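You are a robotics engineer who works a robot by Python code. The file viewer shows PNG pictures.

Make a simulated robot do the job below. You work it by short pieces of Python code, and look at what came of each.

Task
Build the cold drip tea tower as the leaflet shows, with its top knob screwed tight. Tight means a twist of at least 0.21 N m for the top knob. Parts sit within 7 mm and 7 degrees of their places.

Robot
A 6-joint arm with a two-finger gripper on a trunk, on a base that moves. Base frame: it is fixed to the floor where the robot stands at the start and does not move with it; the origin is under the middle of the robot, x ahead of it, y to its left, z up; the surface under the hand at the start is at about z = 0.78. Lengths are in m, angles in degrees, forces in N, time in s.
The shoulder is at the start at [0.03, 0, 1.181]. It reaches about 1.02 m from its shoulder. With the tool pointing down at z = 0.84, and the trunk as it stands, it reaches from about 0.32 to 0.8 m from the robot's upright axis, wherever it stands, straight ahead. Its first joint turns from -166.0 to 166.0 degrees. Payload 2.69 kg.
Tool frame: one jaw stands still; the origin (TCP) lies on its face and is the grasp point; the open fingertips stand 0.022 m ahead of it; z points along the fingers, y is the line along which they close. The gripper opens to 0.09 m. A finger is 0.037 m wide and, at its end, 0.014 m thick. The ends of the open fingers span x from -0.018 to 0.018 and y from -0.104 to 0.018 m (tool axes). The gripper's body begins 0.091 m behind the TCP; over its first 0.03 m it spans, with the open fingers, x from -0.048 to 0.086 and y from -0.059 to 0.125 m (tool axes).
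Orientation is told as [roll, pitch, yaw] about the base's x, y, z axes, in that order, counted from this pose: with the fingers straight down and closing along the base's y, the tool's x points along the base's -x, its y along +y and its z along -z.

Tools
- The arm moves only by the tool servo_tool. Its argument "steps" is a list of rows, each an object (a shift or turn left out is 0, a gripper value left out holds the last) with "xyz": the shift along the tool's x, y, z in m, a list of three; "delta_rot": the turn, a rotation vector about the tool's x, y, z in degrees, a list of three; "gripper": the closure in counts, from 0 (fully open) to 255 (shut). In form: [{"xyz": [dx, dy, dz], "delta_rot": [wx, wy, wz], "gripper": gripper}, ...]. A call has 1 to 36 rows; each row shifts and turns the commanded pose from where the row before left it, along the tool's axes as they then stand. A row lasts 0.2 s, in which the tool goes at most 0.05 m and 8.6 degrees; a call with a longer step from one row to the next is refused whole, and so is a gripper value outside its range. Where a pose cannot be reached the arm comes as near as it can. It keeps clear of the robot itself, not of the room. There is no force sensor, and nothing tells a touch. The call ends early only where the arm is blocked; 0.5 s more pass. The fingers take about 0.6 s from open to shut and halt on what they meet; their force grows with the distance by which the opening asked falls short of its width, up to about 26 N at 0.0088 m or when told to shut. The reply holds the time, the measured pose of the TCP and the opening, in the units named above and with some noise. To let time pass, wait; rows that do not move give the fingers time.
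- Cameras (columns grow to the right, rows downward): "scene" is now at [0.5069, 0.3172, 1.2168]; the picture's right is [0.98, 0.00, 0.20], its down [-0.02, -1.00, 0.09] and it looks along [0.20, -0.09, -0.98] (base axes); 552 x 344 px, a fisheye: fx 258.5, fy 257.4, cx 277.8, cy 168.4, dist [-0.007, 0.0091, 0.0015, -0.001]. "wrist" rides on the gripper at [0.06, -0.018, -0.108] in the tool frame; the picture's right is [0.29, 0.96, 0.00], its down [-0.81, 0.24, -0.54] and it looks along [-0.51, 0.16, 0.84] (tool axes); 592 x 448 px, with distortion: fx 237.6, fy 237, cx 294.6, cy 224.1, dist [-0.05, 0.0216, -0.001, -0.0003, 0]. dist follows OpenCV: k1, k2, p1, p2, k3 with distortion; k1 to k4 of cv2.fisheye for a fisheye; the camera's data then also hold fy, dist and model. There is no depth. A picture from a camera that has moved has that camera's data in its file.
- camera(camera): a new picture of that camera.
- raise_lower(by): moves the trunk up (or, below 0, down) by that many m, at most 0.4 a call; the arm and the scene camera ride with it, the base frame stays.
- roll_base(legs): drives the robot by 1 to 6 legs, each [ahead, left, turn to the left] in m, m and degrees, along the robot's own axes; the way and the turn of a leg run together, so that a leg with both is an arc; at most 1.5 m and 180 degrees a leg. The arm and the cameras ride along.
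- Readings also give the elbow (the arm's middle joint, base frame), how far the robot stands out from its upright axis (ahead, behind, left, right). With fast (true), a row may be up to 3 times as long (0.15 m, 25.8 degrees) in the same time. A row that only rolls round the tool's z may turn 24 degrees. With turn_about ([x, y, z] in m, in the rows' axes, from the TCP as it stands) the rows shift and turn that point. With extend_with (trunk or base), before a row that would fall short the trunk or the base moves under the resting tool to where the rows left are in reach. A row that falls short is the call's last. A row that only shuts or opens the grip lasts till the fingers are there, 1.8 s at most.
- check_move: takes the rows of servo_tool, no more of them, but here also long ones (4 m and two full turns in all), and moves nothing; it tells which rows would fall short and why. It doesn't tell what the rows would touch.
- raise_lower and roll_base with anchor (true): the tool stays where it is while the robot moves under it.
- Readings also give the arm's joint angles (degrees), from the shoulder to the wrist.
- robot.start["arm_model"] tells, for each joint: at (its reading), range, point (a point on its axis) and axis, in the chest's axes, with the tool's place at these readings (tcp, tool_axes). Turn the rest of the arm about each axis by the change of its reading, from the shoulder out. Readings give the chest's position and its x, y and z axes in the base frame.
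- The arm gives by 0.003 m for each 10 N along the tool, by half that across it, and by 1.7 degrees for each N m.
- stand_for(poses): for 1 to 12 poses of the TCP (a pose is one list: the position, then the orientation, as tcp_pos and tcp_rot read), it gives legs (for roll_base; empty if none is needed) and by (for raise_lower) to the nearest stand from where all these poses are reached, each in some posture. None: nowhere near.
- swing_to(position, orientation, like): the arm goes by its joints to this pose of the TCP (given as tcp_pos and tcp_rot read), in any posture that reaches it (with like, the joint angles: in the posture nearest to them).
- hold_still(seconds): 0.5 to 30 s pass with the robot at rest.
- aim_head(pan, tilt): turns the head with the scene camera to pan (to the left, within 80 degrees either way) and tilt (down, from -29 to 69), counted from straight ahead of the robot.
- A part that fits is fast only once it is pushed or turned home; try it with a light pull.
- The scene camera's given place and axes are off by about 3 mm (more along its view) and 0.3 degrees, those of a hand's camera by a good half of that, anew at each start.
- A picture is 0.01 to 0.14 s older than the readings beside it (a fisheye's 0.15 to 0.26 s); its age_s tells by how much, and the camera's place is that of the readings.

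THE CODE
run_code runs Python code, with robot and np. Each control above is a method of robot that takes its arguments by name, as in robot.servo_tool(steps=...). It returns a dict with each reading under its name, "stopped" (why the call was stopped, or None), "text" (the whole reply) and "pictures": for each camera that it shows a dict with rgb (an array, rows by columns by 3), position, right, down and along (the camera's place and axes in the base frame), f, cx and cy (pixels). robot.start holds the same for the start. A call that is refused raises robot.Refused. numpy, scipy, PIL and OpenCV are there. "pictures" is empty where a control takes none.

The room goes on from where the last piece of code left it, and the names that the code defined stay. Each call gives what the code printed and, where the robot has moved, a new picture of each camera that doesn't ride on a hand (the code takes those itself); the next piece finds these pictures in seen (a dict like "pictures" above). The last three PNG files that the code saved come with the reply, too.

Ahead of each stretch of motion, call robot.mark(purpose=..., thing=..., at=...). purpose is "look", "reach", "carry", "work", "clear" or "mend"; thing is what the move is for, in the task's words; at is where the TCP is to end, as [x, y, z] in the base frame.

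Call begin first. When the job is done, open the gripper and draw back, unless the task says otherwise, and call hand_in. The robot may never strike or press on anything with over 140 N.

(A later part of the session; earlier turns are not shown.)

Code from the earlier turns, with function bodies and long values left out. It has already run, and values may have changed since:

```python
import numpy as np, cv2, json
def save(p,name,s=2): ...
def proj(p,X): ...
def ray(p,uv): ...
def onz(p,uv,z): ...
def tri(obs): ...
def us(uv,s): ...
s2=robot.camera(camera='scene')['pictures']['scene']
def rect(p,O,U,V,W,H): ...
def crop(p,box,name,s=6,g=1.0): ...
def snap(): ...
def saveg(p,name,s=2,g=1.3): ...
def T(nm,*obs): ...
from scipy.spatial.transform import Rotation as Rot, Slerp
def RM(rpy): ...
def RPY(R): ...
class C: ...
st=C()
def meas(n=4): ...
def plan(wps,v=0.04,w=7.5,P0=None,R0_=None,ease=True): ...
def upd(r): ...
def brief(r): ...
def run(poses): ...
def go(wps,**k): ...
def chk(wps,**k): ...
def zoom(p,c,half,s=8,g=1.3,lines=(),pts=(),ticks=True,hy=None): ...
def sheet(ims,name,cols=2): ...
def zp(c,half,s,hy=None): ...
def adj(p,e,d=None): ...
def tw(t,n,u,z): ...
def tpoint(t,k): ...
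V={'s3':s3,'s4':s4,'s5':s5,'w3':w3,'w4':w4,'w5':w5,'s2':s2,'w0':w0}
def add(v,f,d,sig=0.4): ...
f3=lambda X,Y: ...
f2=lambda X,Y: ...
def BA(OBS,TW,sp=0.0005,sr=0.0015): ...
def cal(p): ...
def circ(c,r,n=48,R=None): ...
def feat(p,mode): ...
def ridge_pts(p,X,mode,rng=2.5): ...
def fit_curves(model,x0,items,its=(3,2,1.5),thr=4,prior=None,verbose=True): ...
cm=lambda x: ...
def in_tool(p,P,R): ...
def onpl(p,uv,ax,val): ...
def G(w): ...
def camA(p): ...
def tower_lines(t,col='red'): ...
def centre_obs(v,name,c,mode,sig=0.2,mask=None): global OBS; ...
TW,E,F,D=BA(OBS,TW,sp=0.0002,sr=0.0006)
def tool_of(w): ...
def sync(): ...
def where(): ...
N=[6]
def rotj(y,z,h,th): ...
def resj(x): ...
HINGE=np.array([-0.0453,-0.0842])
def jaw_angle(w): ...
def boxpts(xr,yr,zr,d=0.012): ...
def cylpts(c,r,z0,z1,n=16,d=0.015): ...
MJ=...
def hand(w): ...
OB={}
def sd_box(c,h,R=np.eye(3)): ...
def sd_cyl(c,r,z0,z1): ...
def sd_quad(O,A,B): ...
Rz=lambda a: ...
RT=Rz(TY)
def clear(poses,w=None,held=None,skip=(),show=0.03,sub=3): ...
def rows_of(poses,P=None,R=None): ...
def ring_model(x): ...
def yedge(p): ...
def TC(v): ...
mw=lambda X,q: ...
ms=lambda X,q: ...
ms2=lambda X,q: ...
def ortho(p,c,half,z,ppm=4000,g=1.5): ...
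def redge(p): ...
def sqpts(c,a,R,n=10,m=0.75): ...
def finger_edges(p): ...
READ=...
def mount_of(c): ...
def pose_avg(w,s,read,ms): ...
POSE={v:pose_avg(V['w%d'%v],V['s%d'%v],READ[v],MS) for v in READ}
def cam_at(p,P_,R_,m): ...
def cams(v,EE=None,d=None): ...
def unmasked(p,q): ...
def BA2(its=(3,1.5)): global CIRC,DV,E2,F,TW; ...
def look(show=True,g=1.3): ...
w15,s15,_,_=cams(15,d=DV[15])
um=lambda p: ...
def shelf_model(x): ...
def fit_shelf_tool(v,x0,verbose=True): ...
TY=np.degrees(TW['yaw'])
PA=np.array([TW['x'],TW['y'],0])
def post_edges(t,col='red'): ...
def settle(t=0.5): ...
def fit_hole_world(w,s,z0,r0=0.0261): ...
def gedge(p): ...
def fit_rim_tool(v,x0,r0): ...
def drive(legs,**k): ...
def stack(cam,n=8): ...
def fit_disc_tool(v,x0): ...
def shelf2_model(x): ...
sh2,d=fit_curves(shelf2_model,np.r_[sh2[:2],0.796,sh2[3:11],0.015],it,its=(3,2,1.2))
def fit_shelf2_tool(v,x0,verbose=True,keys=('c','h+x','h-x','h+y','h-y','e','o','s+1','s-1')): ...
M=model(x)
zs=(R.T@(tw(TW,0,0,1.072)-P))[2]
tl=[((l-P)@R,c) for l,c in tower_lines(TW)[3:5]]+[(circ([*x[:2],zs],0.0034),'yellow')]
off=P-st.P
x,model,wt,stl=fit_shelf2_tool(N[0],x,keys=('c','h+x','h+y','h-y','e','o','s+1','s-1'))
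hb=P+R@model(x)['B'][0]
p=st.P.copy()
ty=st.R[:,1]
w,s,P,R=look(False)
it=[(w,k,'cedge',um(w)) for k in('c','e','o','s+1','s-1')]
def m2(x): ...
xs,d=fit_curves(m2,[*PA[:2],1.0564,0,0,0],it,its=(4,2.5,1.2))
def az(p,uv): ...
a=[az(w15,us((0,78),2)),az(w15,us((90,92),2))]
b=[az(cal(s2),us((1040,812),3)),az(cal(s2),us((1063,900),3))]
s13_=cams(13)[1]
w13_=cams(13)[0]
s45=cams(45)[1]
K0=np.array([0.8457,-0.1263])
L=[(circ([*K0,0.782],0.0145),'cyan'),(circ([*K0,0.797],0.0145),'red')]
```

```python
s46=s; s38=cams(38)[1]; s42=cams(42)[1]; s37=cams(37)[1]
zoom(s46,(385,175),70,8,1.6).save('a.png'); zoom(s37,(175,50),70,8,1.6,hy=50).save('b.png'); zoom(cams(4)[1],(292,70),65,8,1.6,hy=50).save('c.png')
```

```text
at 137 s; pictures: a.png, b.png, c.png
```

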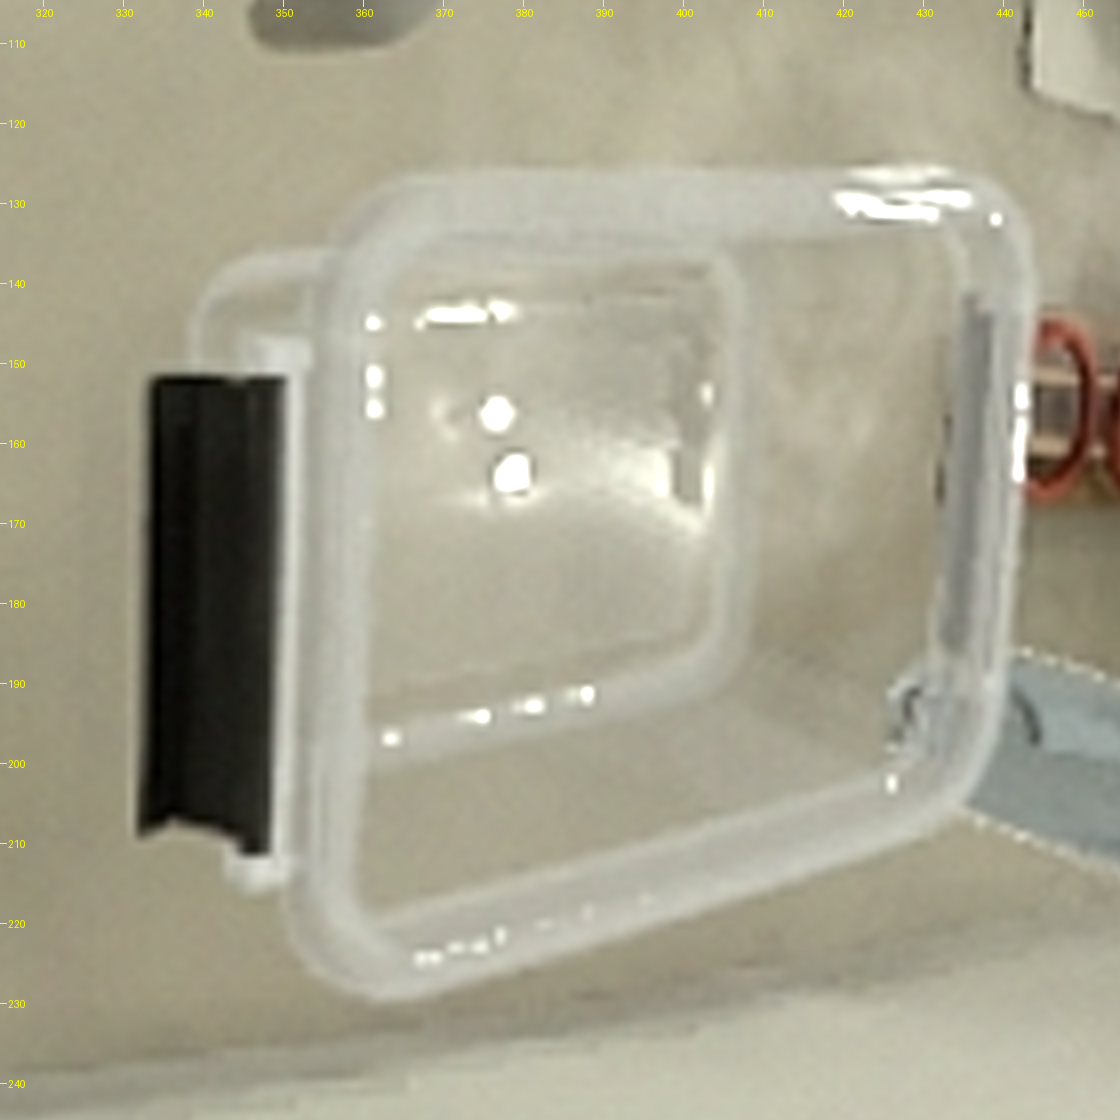

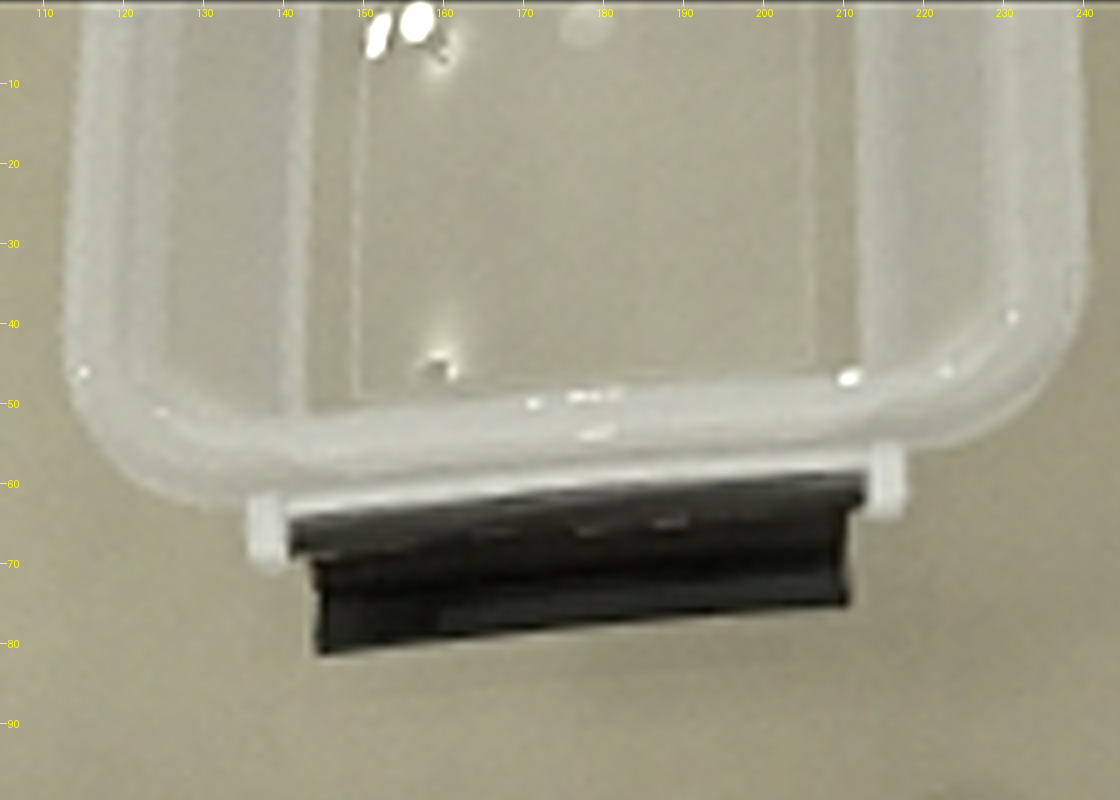

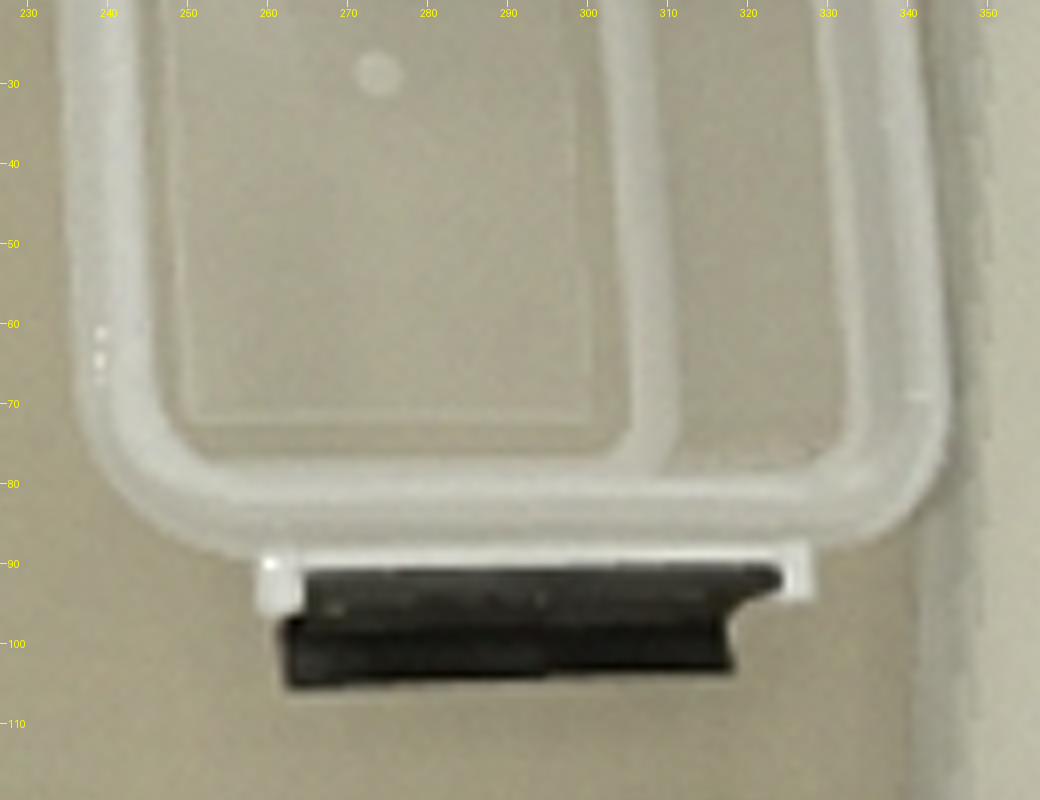

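```python
fa=zp((385,175),70,8); fb=zp((175,50),70,8,50); fc=zp((292,70),65,8,50); s4_=cams(4)[1]
print(tri([(s46,fa(150,378)),(s37,fb(318,657)),(s4_,fc(287,692))]))
print(tri([(s46,fa(137,838)),(s37,fb(850,605)),(s4_,fc(736,672))]))
print(tri([(s46,fa(268,355)),(s37,fb(266,545)),(s4_,fc(281,595))]))
print(tri([(s46,fa(258,875)),(s37,fb(888,497)),(s4_,fc(797,582))]))
for z in(0.875,0.885): print(z,[onz(s37,fb(*q),z) for q in[(65,350),(1085,270),(560,400)]],[onz(s46,fa(*q),z) for q in[(600,172),(400,1000),(1030,300)]])
```

```text
(array([ 0.7182, -0.0724,  0.8411]), [array([-0.1,  0.3]), array([-0.3,  0.1]), array([-0.1, -0.1])])
(array([ 0.8159, -0.0661,  0.8403]), [array([ 0.4, -0.1]), array([0.4, 0.4]), array([-0.3,  0. ])])
(array([ 0.7116, -0.0555,  0.8585]), [array([0.2, 0.3]), array([0. , 0.3]), array([-0.4, -0.1])])
(array([ 0.8197, -0.0491,  0.8604]), [array([-0.1, -0.1]), array([ 0.1, -0.5]), array([0. , 0.4])])
0.875 [array([ 0.6771, -0.0222,  0.875 ]), array([ 0.8505, -0.0106,  0.875 ]), array([ 0.7629, -0.0362,  0.875 ])] [array([0.6706, 0.0172, 0.875 ]), array([ 0.8484, -0.0172,  0.875 ]), array([0.6934, 0.1885, 0.875 ])]
0.885 [array([ 0.6801, -0.0255,  0.885 ]), array([ 0.8484, -0.0143,  0.885 ]), array([ 0.7634, -0.0391,  0.885 ])] [array([0.6706, 0.0072, 0.885 ]), array([ 0.8428, -0.0261,  0.885 ]), array([0.6927, 0.173 , 0.885 ])]
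at 137 s; pictures: none, as the robot has not moved
```

```python
OB['wall']=lambda X:(0.895+0.06*(X[:,1]+0.406)-X[:,0])*0.998
OB['box']=sd_box([0.758,0.075,0.827],[0.09,0.12,0.047],Rz(3.7)); OB['latch']=sd_box([0.766,-0.057,0.85],[0.057,0.013,0.014],Rz(3.7))
def shelf_sd(r_end,hw0,z0,z1):
    a=sd_cyl(tw(TW,0,0.085,0),r_end,z0,z1); b=sd_box(tw(TW,0,0.032,(z0+z1)/2),[(r_end+hw0)/2+0.002,.053,(z1-z0)/2],RT)
    return lambda X:np.minimum(a(X),b(X))
OB['shelf1']=shelf_sd(0.038,0.021,0.93,0.944); OB['shelf2']=shelf_sd(0.029,0.021,1.037,1.057)
for yw in(85,92,100,108):
    Rk=RM([0,0,yw]); Pg=np.r_[K0,0.8065]+Rk[:,1]*0.0155
    P0,R0_=st.P,st.R; st.P,st.R=Pg+[0,0,0.25],Rk
    print(yw); clear(plan([(Pg,Rk,G(0.04))]),0.04,sub=2); st.P,st.R=P0,R0_
```

```text
85
7 rows; clear mm: [('head/box', -6, 6), ('head/latch', 1, 6), ('moving/table', 3, 6), ('fixed/table', 3, 6), ('moving/wall', 15, 0), ('wcam/shelf1', 17, 5), ('body/wall', 20, 0), ('wrist/wall', 21, 0), ('wcam/shelf2', 26, 2), ('wcam/carafe', 29, 6), ('wcam/cup', 30, 4)]
92
7 rows; clear mm: [('head/latch', 0, 6), ('moving/table', 3, 6), ('fixed/table', 3, 6), ('head/box', 10, 6), ('moving/wall', 13, 0), ('wcam/shelf1', 15, 5), ('body/wall', 17, 0), ('wrist/wall', 22, 0), ('wcam/wall', 23, 0), ('wcam/shelf2', 24, 2), ('wcam/carafe', 27, 6), ('wcam/cup', 28, 4)]
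100
7 rows; clear mm: [('head/latch', 1, 6), ('moving/table', 3, 6), ('fixed/table', 3, 6), ('body/wall', 11, 0), ('wcam/wall', 11, 0), ('moving/wall', 12, 0), ('wcam/shelf1', 18, 5), ('wrist/wall', 22, 0), ('head/box', 24, 6), ('wcam/shelf2', 27, 2), ('head/spout', 29, 3)]
108
7 rows; clear mm: [('wcam/wall', 1, 0), ('moving/table', 3, 6), ('fixed/table', 3, 6), ('body/wall', 6, 0), ('moving/wall', 12, 0), ('head/latch', 13, 6), ('wrist/wall', 20, 0), ('head/spout', 22, 3), ('wcam/shelf1', 25, 5)]
at 137 s; pictures: none, as the robot has not moved
```

```python
Rk=RM([0,0,91]); Pg=np.r_[K0,0.8065]+Rk[:,1]*0.0155
robot.mark(purpose='reach',thing='top knob',at=[float(v) for v in Pg])
r=robot.aim_head(pan=6,tilt=10); upd(r); brief(r)
hand0=hand
def hand(w):
    H=hand0(w); H['head']=np.r_[boxpts((-.036,.052),(.07,.128),(-.11,-.062)),boxpts((-.06,.05),(.05,.11),(-.19,-.10))]; return H
st.head=None
wp=[([0.80,-0.20,1.125],Rk,G(0.044)),(Pg+[-0.012,0.008,0.25],Rk),(Pg+[-0.008,0.006,0.12],Rk),(Pg+Rk[:,1]*0.004+[0,0,0.032],Rk,None,0.03)]
ps=plan(wp); clear(ps,0.044); clear([(Pg,Rk,G(0.044))],0.044,sub=1); chk(wp)
```

```text
t 138.1 tcp [0.7709, -0.3246, 1.1086] [-0.5, -0.3, 91.3] w 0.0603 J [19.3, 46.9, 0.0, 61.2, 0.5, 71.3, -111.1] out [0.77, 0.27, 0.27, 0.315] stopped None
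   meas-cmd mm [ 0.9 -2.3 -1.2] deg [ 0.38 -0.17  0.04]
14 rows; clear mm: [('wcam/shelf1', 14, 13), ('moving/wall', 16, 13), ('body/wall', 22, 13), ('wrist/wall', 26, 13), ('wcam/shelf2', 26, 11), ('wcam/cup', 27, 13), ('head/spout', 28, 10), ('wcam/wall', 29, 13), ('fixed/post3', 29, 0)]
1 rows; clear mm: [('moving/table', 3, 0), ('fixed/table', 3, 0), ('moving/wall', 12, 0), ('wcam/shelf1', 15, 0), ('body/wall', 18, 0), ('head/latch', 20, 0), ('wrist/wall', 22, 0), ('wcam/wall', 25, 0), ('wcam/carafe', 27, 0), ('wcam/cup', 28, 0)]
every row is in reach
at 138 s; pictures: scene
```

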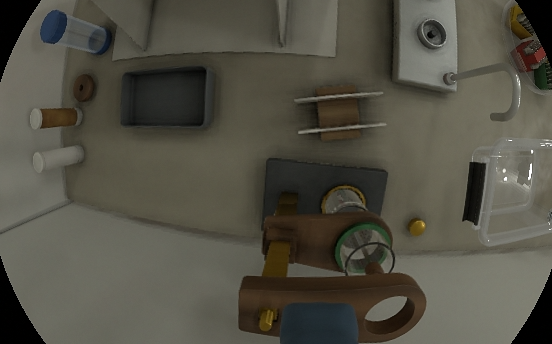

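```python
r=run(ps); settle()
HV=[]
def look2(show=False):
    out=look(show); HV.append(N[0])
    ps_=[];Rs_=[]
    for v in HV:
        P_,R_=pose_avg(V['w%d'%v],V['s%d'%v],READ[v],None); p=V['s%d'%v]; ps_.append(R_.T@(p['position']-P_)); Rs_.append(R_.T@camA(p))
    if len(HV)>=3: st.head=(np.mean(ps_,0),Rot.from_matrix(np.array(Rs_)).mean().as_matrix())
    return out
w,s,P,R=look2(True)
```

```text
t 141.7 tcp [0.8256, -0.1267, 0.8365] [0.1, -0.2, 91.4] w 0.0444 J [2.5, 69.9, 0.0, 59.1, 0.3, 50.9, -94.3] out [0.808, 0.27, 0.27, 0.27] stopped None
   meas-cmd mm [-0.6 -0.1 -2. ] deg [0.2 0.1 0.4]
t 142.2 tcp [0.827, -0.1259, 0.8363] [0.1, -0.2, 91.4] w 0.0444 J [2.6, 69.9, 0.0, 59.0, 0.3, 51.0, -94.4] out [0.808, 0.27, 0.27, 0.27] stopped None
   meas-cmd mm [ 0.8  0.7 -2.2] deg [0.2 0.1 0.4]
view 47 pose [ 0.826  -0.127   0.8361] [ 0.11 -0.2  91.36] pose-cmd mm [-0.2 -0.4 -2.4] deg [0.2  0.12 0.36]
at 142 s; pictures: scene, a.png, b.png
```

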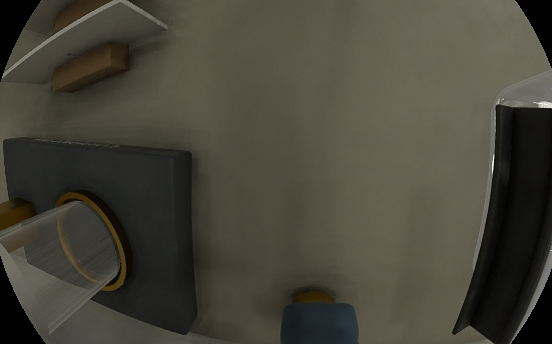

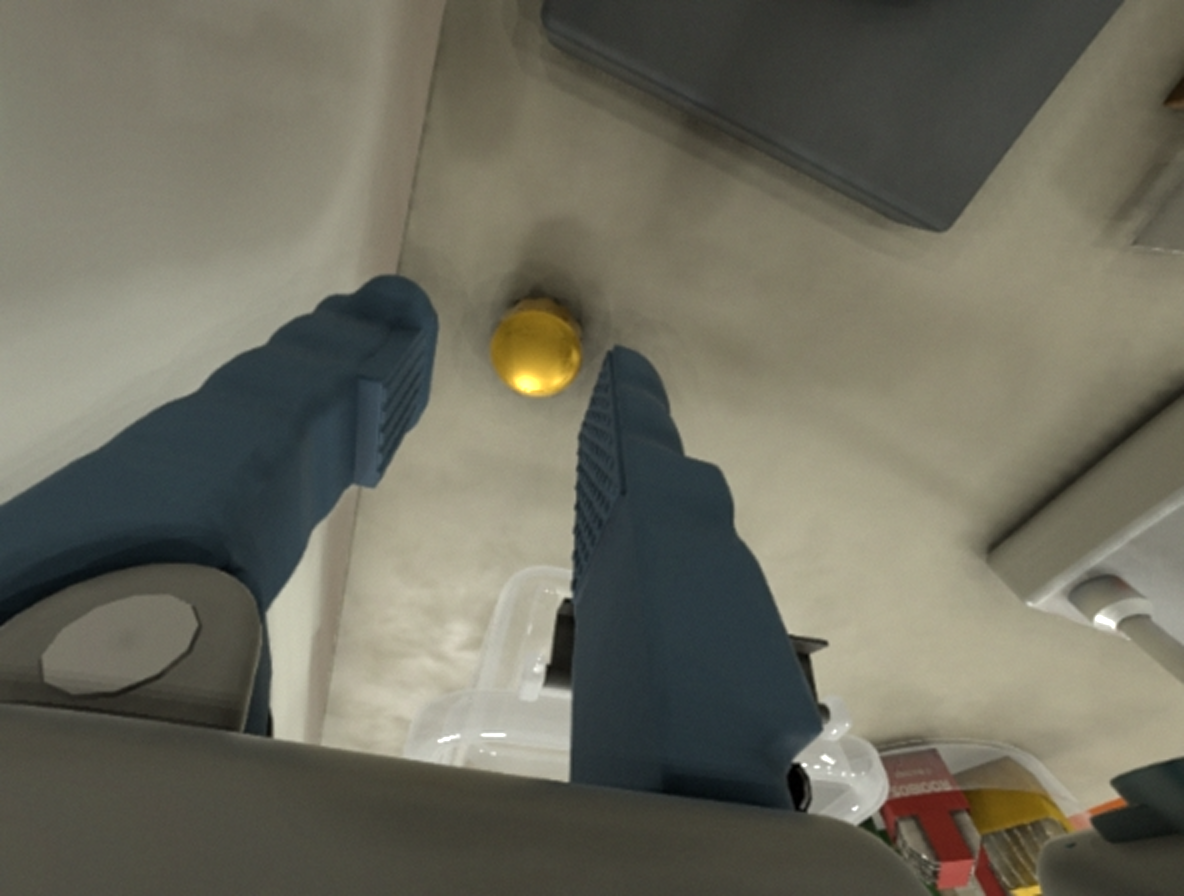

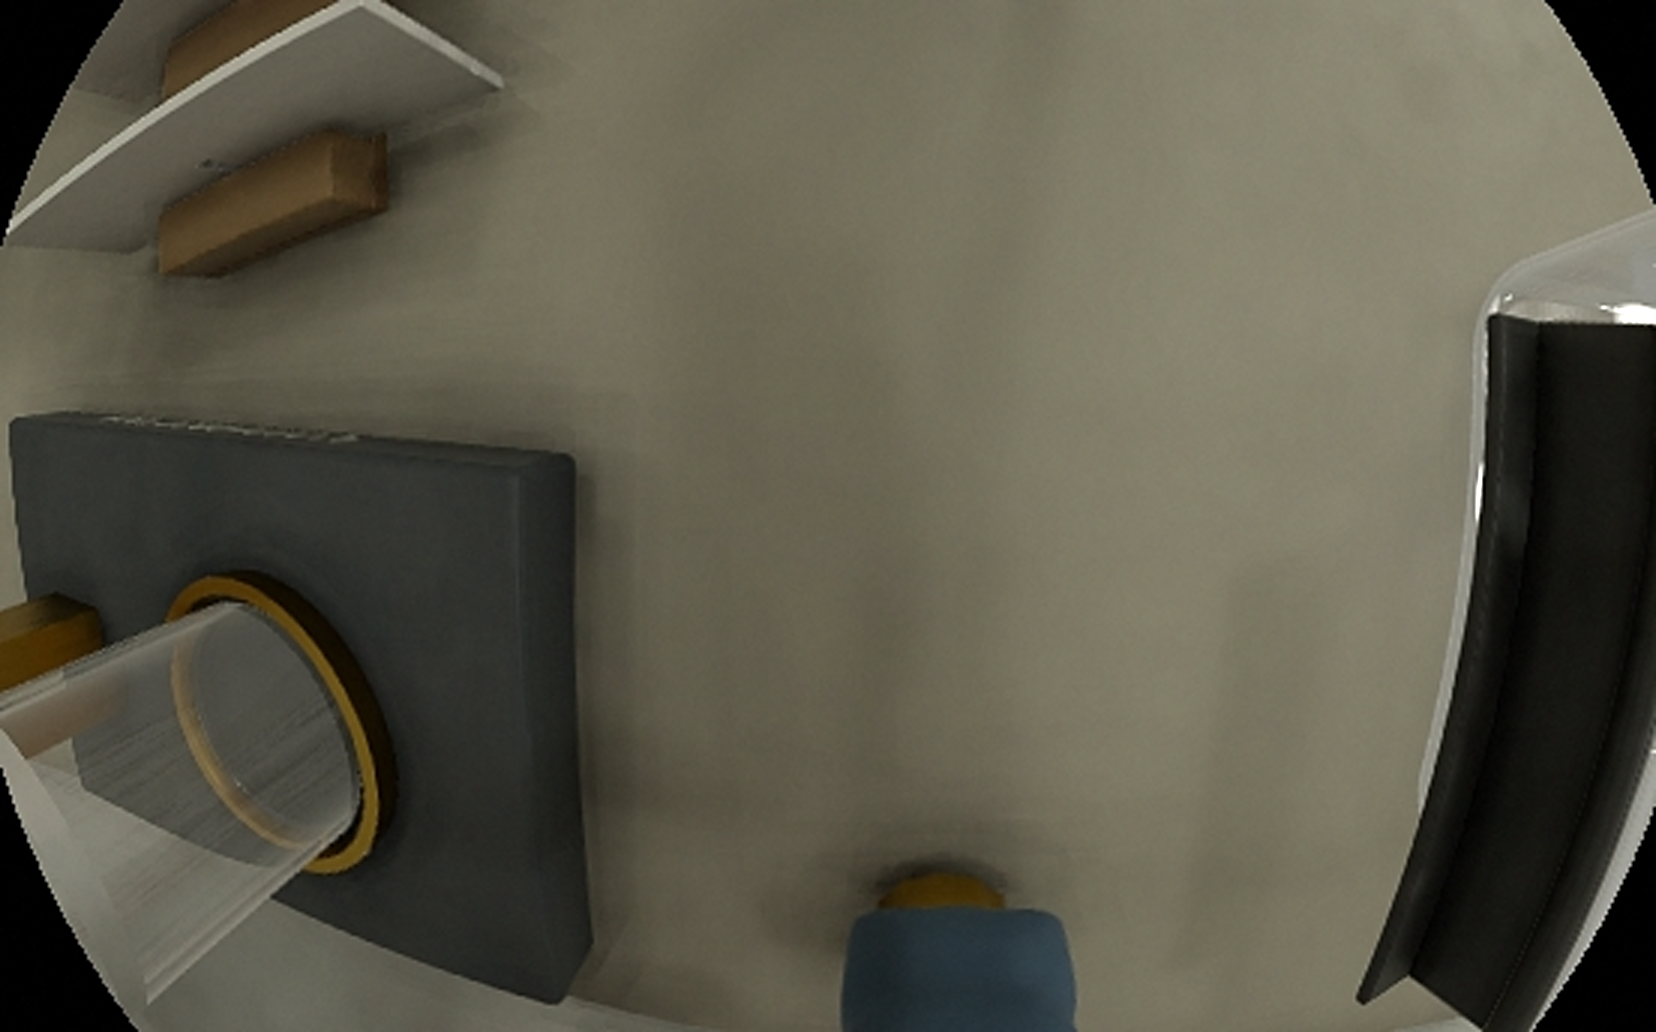

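```python
import inspect
print(st.P, RPY(st.R), st.g, st.mP, st.w)
```

```text
[ 0.8262 -0.1266  0.8385] [ 0.  0. 91.] 130 [ 0.827  -0.1259  0.8363] 0.0444
at 142 s; pictures: none, as the robot has not moved
```

```python
print(K0, Pg, list(OB.keys()))
ls=[(circ([K0[0],K0[1],z],0.015),c) for z,c in((0.782,(0,255,0)),(0.797,(255,0,0)))]
a=zoom(w,(268,176),45,10,1.3,ls)
b=zoom(w,(268,176),45,10,1.3)
sheet([a,b],'c.png')
saveg(w,'a.png',2,1.3); saveg(s,'b.png',3,1.3)
```

```text
[ 0.8457 -0.1263] [ 0.8302 -0.1266  0.8065] ['table', 'post1', 'post2', 'base', 'wall', 'leaf3', 'leaf3back', 'spout', 'filterbase', 'dividers', 'tray', 'box', 'leafTea', 'leafTower', 'post3', 'carafe', 'cartW', 'cartB', 'housing', 'sidewall', 'lid', 'shelf1', 'sleeve1', 'cup', 'leafTeaBack', 'needle', 'holder', 'holder2', 'disc', 'longdiv', 'longdivEnd', 'tank', 'latch', 'shelf2']
at 142 s; pictures: c.png, a.png, b.png
```

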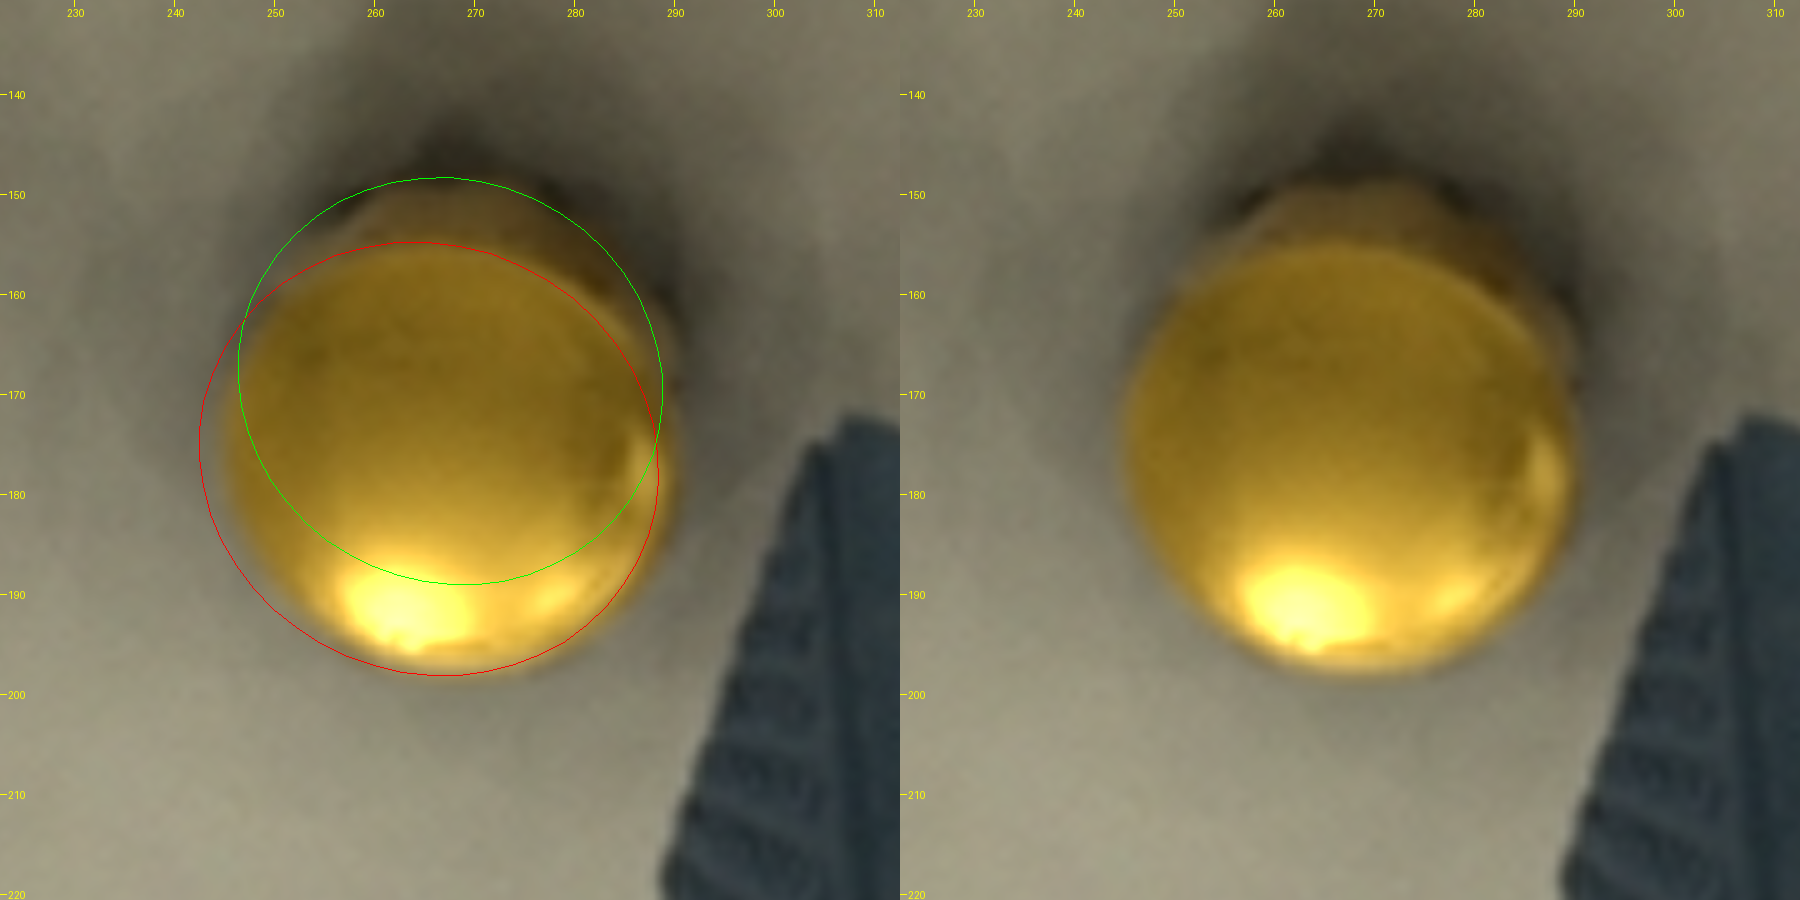

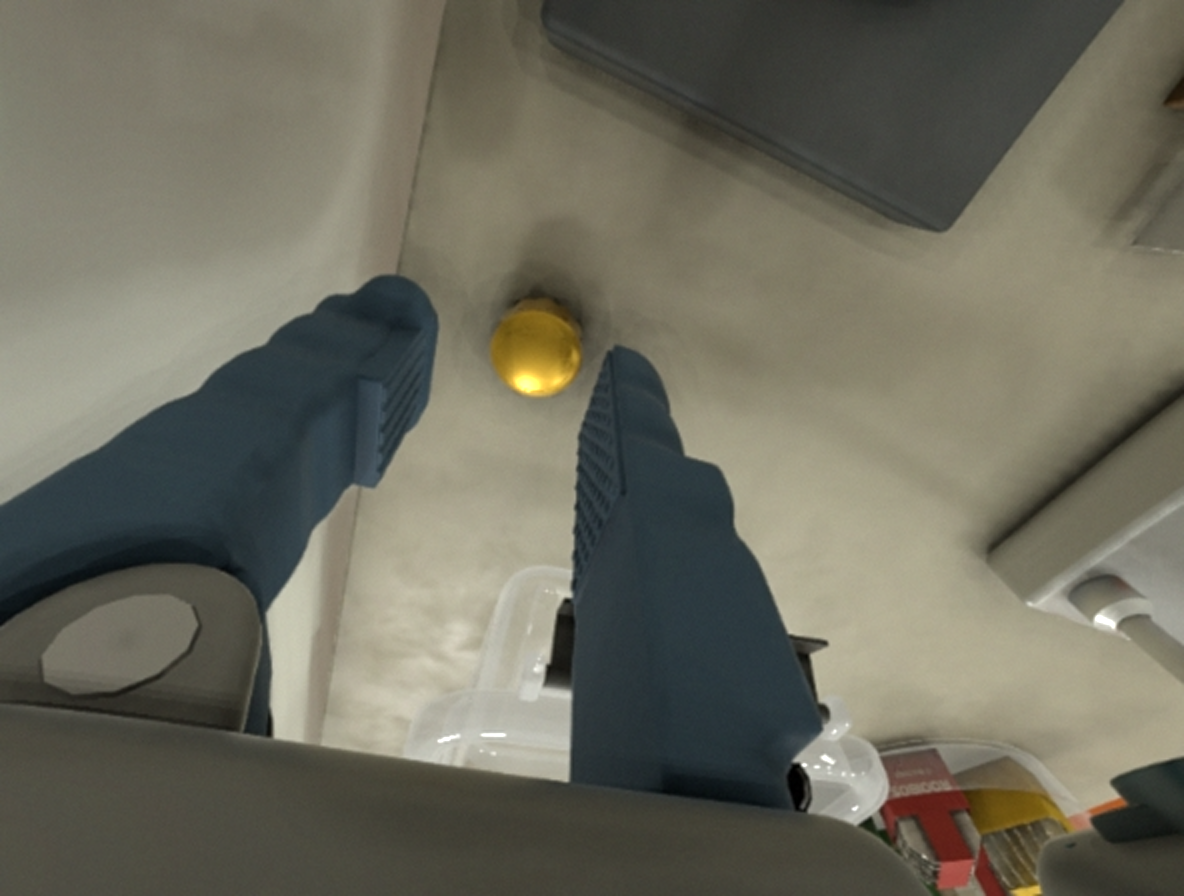

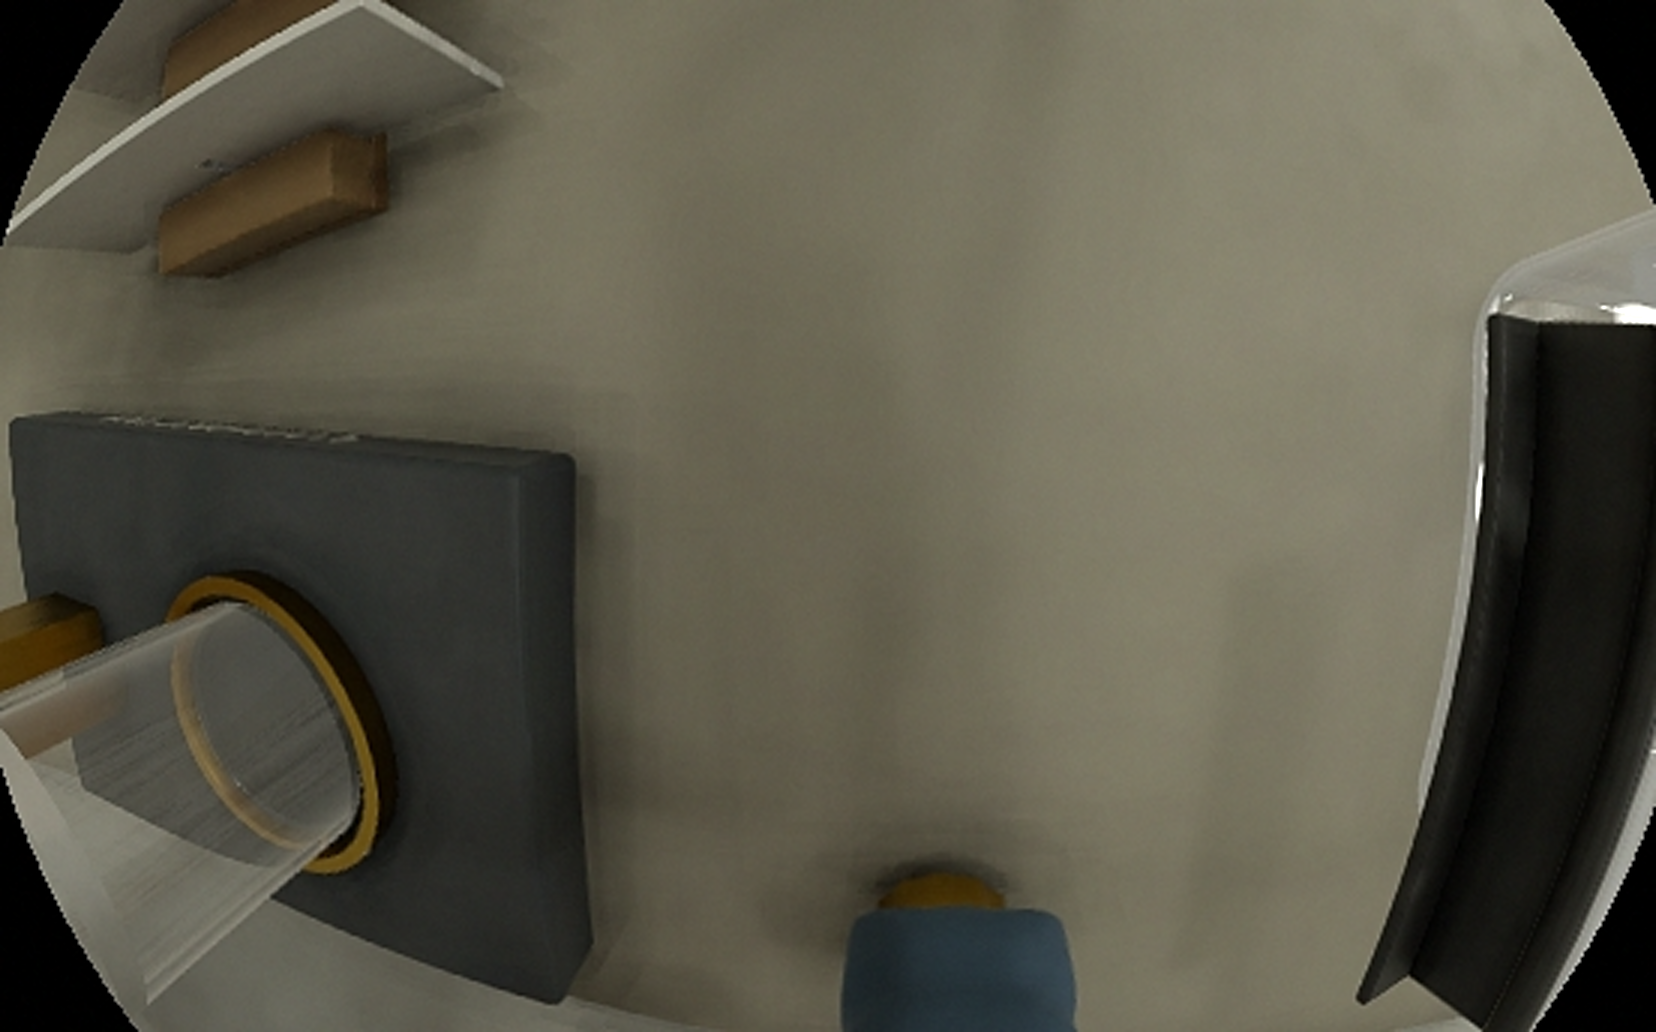

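```python
Kc=np.array([K0[0],K0[1],0.792])
cand=[]
for v in sorted(POSE.keys()):
    try: w_,s_,P_,R_=cams(v)
    except Exception as e: continue
    for nm,p in (('w',w_),('s',s_)):
        d=Kc-p['position']; dist=np.linalg.norm(d)
        if d@p['along']/dist<0.45: continue
        q=proj(p,Kc)[0]; H,W=p['rgb'].shape[:2]
        if 15<q[0]<W-15 and 15<q[1]<H-15:
            c=p['rgb'][int(q[1])-1:int(q[1])+2,int(q[0])-1:int(q[0])+2].reshape(-1,3).mean(0)
            if c[0]-c[2]>35: cand.append((dist,v,nm,q,np.degrees(np.arcsin(-d[2]/dist))))
cand.sort(key=lambda c:c[0])
ims=[]
for dist,v,nm,q,el in cand[:12]:
    print(v,nm,round(dist,3),np.round(q),round(el))
    p=cams(v)[0 if nm=='w' else 1]
    half=int(0.03/dist*250)+1; sc=max(1,int(230/half))
    ims.append(zoom(p,q,half,sc,1.4,ticks=False))
sheet(ims,'c.png',4)
```

```text
47 w 0.164 [266. 175.] 68
13 s 0.168 [225. 101.] 80
12 s 0.182 [223. 103.] 81
8 s 0.183 [225. 105.] 81
14 s 0.21 [218. 111.] 83
13 w 0.259 [382. 245.] 48
29 s 0.268 [212. 104.] 83
12 w 0.269 [377. 238.] 50
8 w 0.27 [375. 238.] 50
14 w 0.29 [367. 223.] 54
24 s 0.296 [193.  17.] 67
23 s 0.299 [192.  16.] 67
at 142 s; pictures: c.png
```

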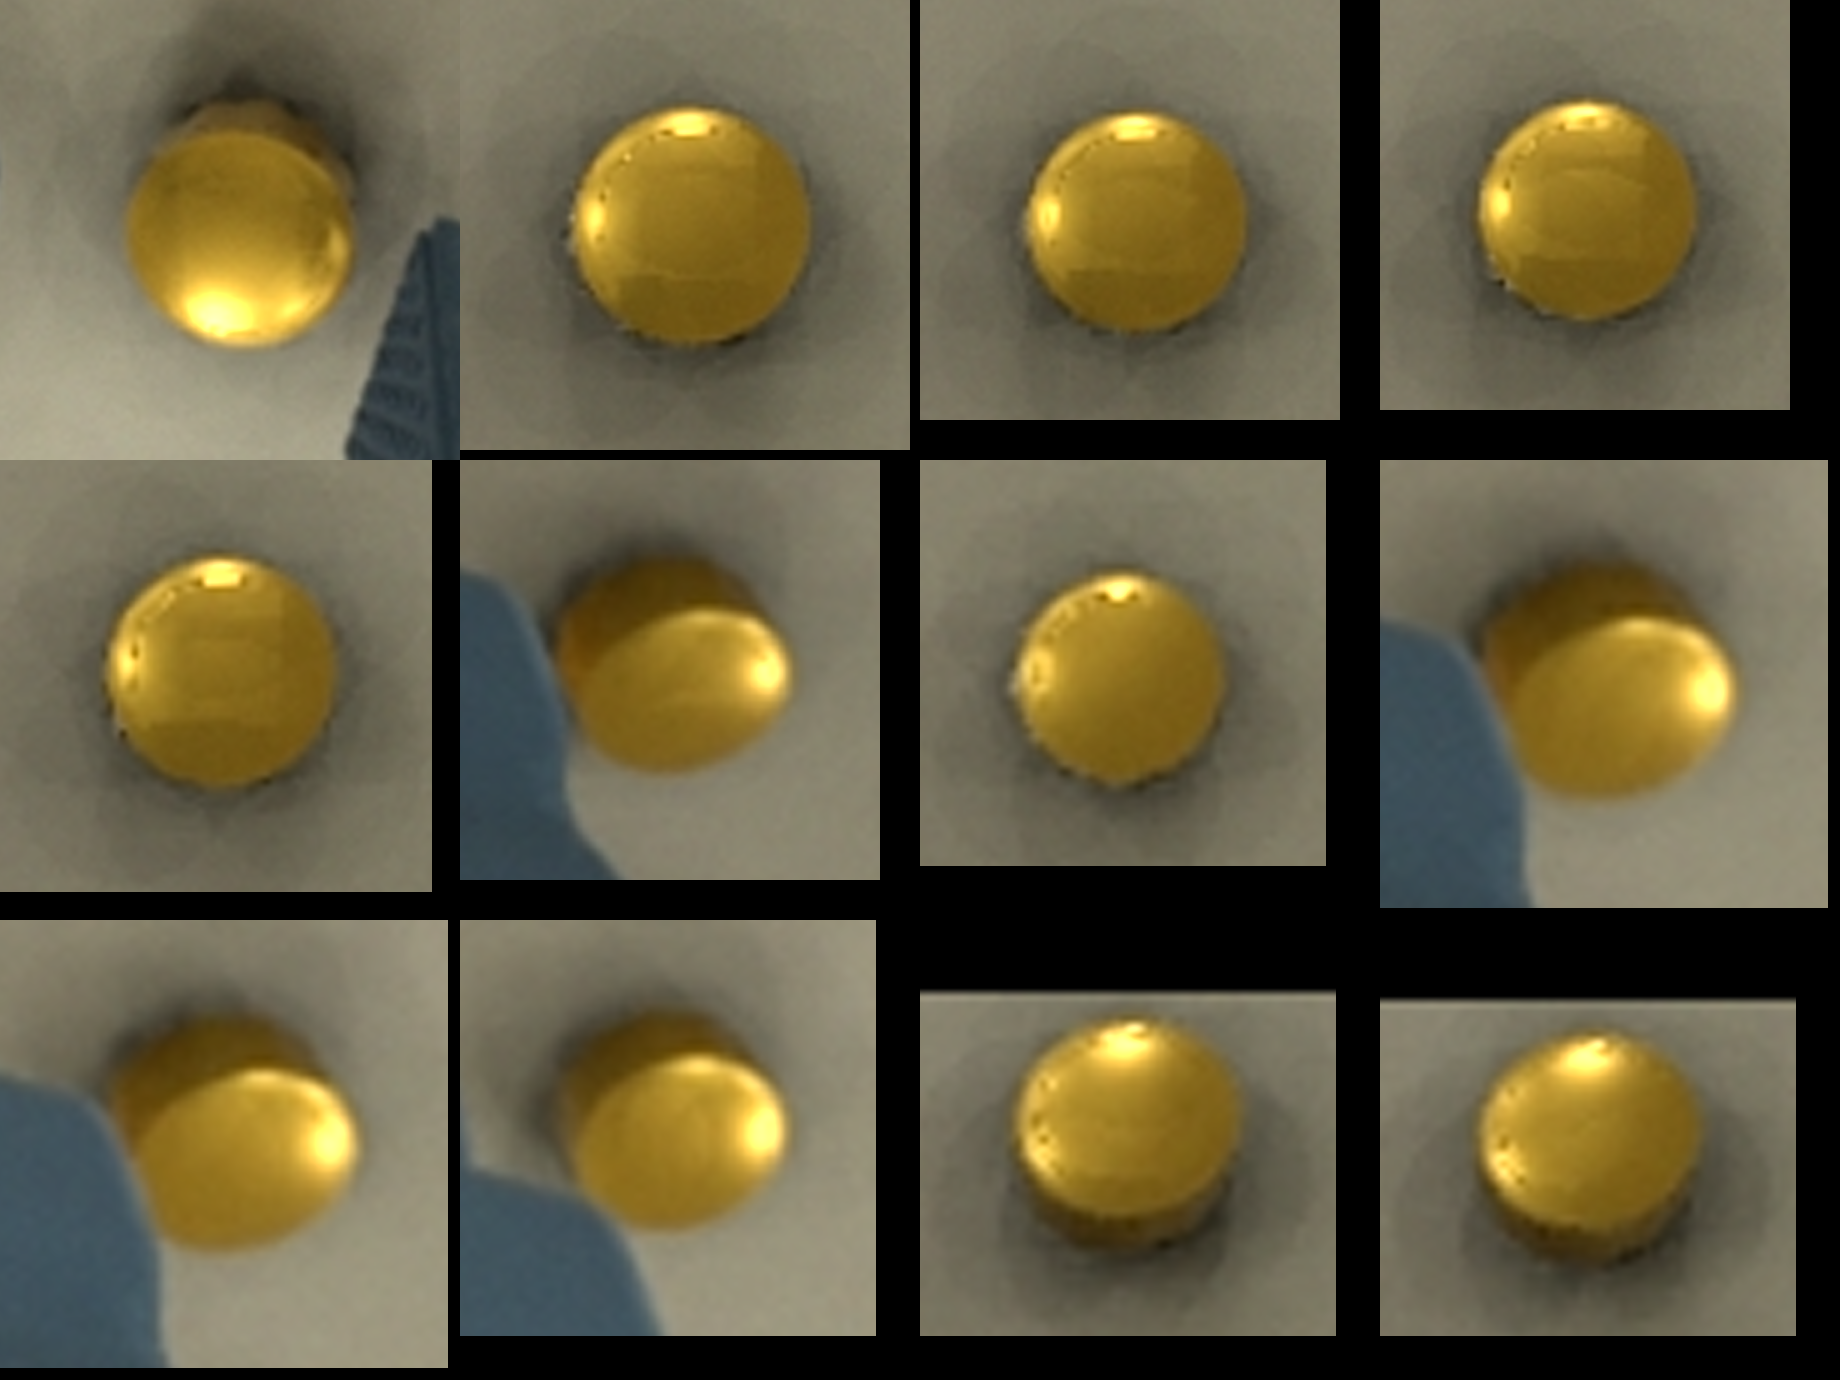

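```python
def mk(x): return {'top':circ(x[:3],x[3],72)}
items=[(w,'top','cedge'),(cams(13)[1],'top','cedge'),(cams(12)[1],'top','cedge'),(cams(8)[1],'top','cedge'),(cams(13)[0],'top','edge'),(cams(12)[0],'top','edge'),(cams(8)[0],'top','edge')]
x,_=fit_curves(mk,[0.8445,-0.1263,0.797,0.015],items)
x1,_=fit_curves(mk,x,items[:1],prior=lambda y:np.array([(y[2]-x[2])*5000]))
print('tool coords',R.T@(x1[:3]-P))
ims=[zoom(p,proj(p,x[:3])[0],30,8,1.3,[(mk(x)['top'],(255,0,0)),(circ([x[0],x[1],0.7815],x[3]),(0,255,0))]) for p,_,_ in items]
sheet(ims,'c.png',4)
print(MJ, HINGE)
```

```text
fit [ 0.8454 -0.127   0.7976  0.0147] med|r| 0.36 n [48, 72, 52, 72, 65, 61, 71]
fit [ 0.8448 -0.1275  0.7976  0.0144] med|r| 0.25 n [68]
tool coords [ 0.0011 -0.0188  0.0384]
[[-0.071  -0.0324]
 [-0.079  -0.02  ]
 [-0.0865 -0.0073]
 [-0.097   0.009 ]
 [-0.104   0.004 ]
 [-0.103  -0.012 ]
 [-0.098  -0.03  ]
 [-0.09   -0.05  ]
 [-0.078  -0.07  ]
 [-0.062  -0.09  ]
 [-0.058  -0.055 ]] [-0.0453 -0.0842]
at 142 s; pictures: c.png
```

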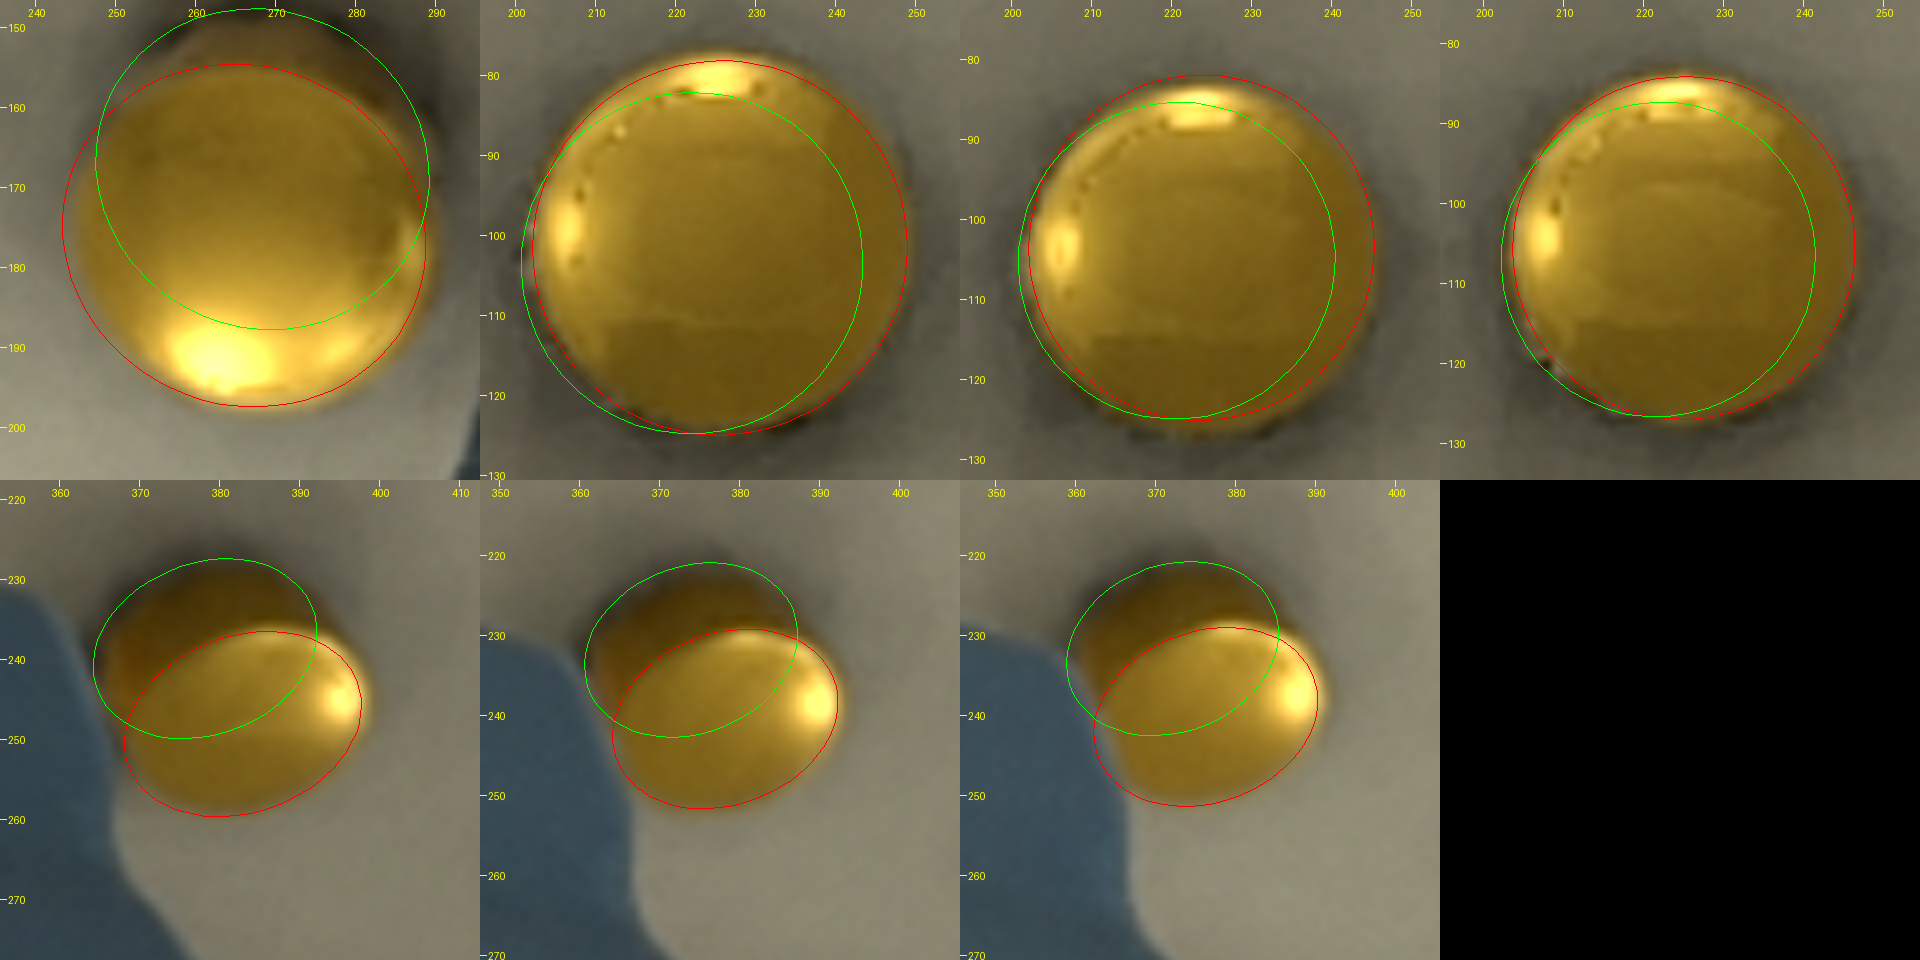

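```python
K0=np.array([0.8450,-0.1273]); off=P-st.P
Rk=st.R.copy()
Pg=np.r_[K0,0.8068]+Rk[:,1]*0.0156-off
print(Pg, st.P)
robot.mark(purpose='reach',thing='top knob',at=[float(v) for v in Pg+off])
ps=plan([(Pg+[-0.001,0,0.012],None,None,0.018),(Pg,None,None,0.012)])
clear(ps,0.044)
run(ps)
go([(None,None,255)]); settle()
w,s,P,R=look2(True)
```

```text
[ 0.8296 -0.1272  0.8092] [ 0.8262 -0.1266  0.8385]
3 rows; clear mm: [('moving/table', 6, 2), ('fixed/table', 6, 2), ('moving/wall', 12, 2), ('wcam/shelf1', 14, 0), ('body/wall', 18, 2), ('head/latch', 21, 2), ('wrist/wall', 22, 2), ('wcam/wall', 25, 2), ('wcam/cup', 27, 0), ('wcam/carafe', 28, 2)]
t 143.3 tcp [0.8294, -0.128, 0.8087] [0.1, -0.2, 91.4] w 0.0444 J [2.6, 73.4, 0.0, 56.2, 0.3, 50.3, -94.4] out [0.811, 0.27, 0.27, 0.27] stopped None
   meas-cmd mm [-0.2 -0.8 -0.5] deg [0.2 0.1 0.4]
t 144.1 tcp [0.8312, -0.1279, 0.8113] [0.0, -0.3, 91.4] w 0.0263 J [2.6, 73.2, 0.0, 56.1, 0.4, 50.4, -94.5] out [0.808, 0.27, 0.27, 0.27] stopped None
   meas-cmd mm [ 1.6 -0.7  2.1] deg [0.3  0.01 0.4 ]
t 144.6 tcp [0.8312, -0.1279, 0.8113] [-0.1, -0.3, 91.4] w 0.0263 J [2.6, 73.2, 0.0, 56.1, 0.5, 50.4, -94.6] out [0.808, 0.27, 0.27, 0.27] stopped None
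   meas-cmd mm [ 1.6 -0.7  2.1] deg [ 0.3  -0.09  0.4 ]
view 48 pose [ 0.8303 -0.1283  0.8113] [-0.06 -0.32 91.37] pose-cmd mm [ 0.8 -1.1  2.1] deg [ 0.33 -0.05  0.37]
at 145 s; pictures: scene, a.png, b.png
```

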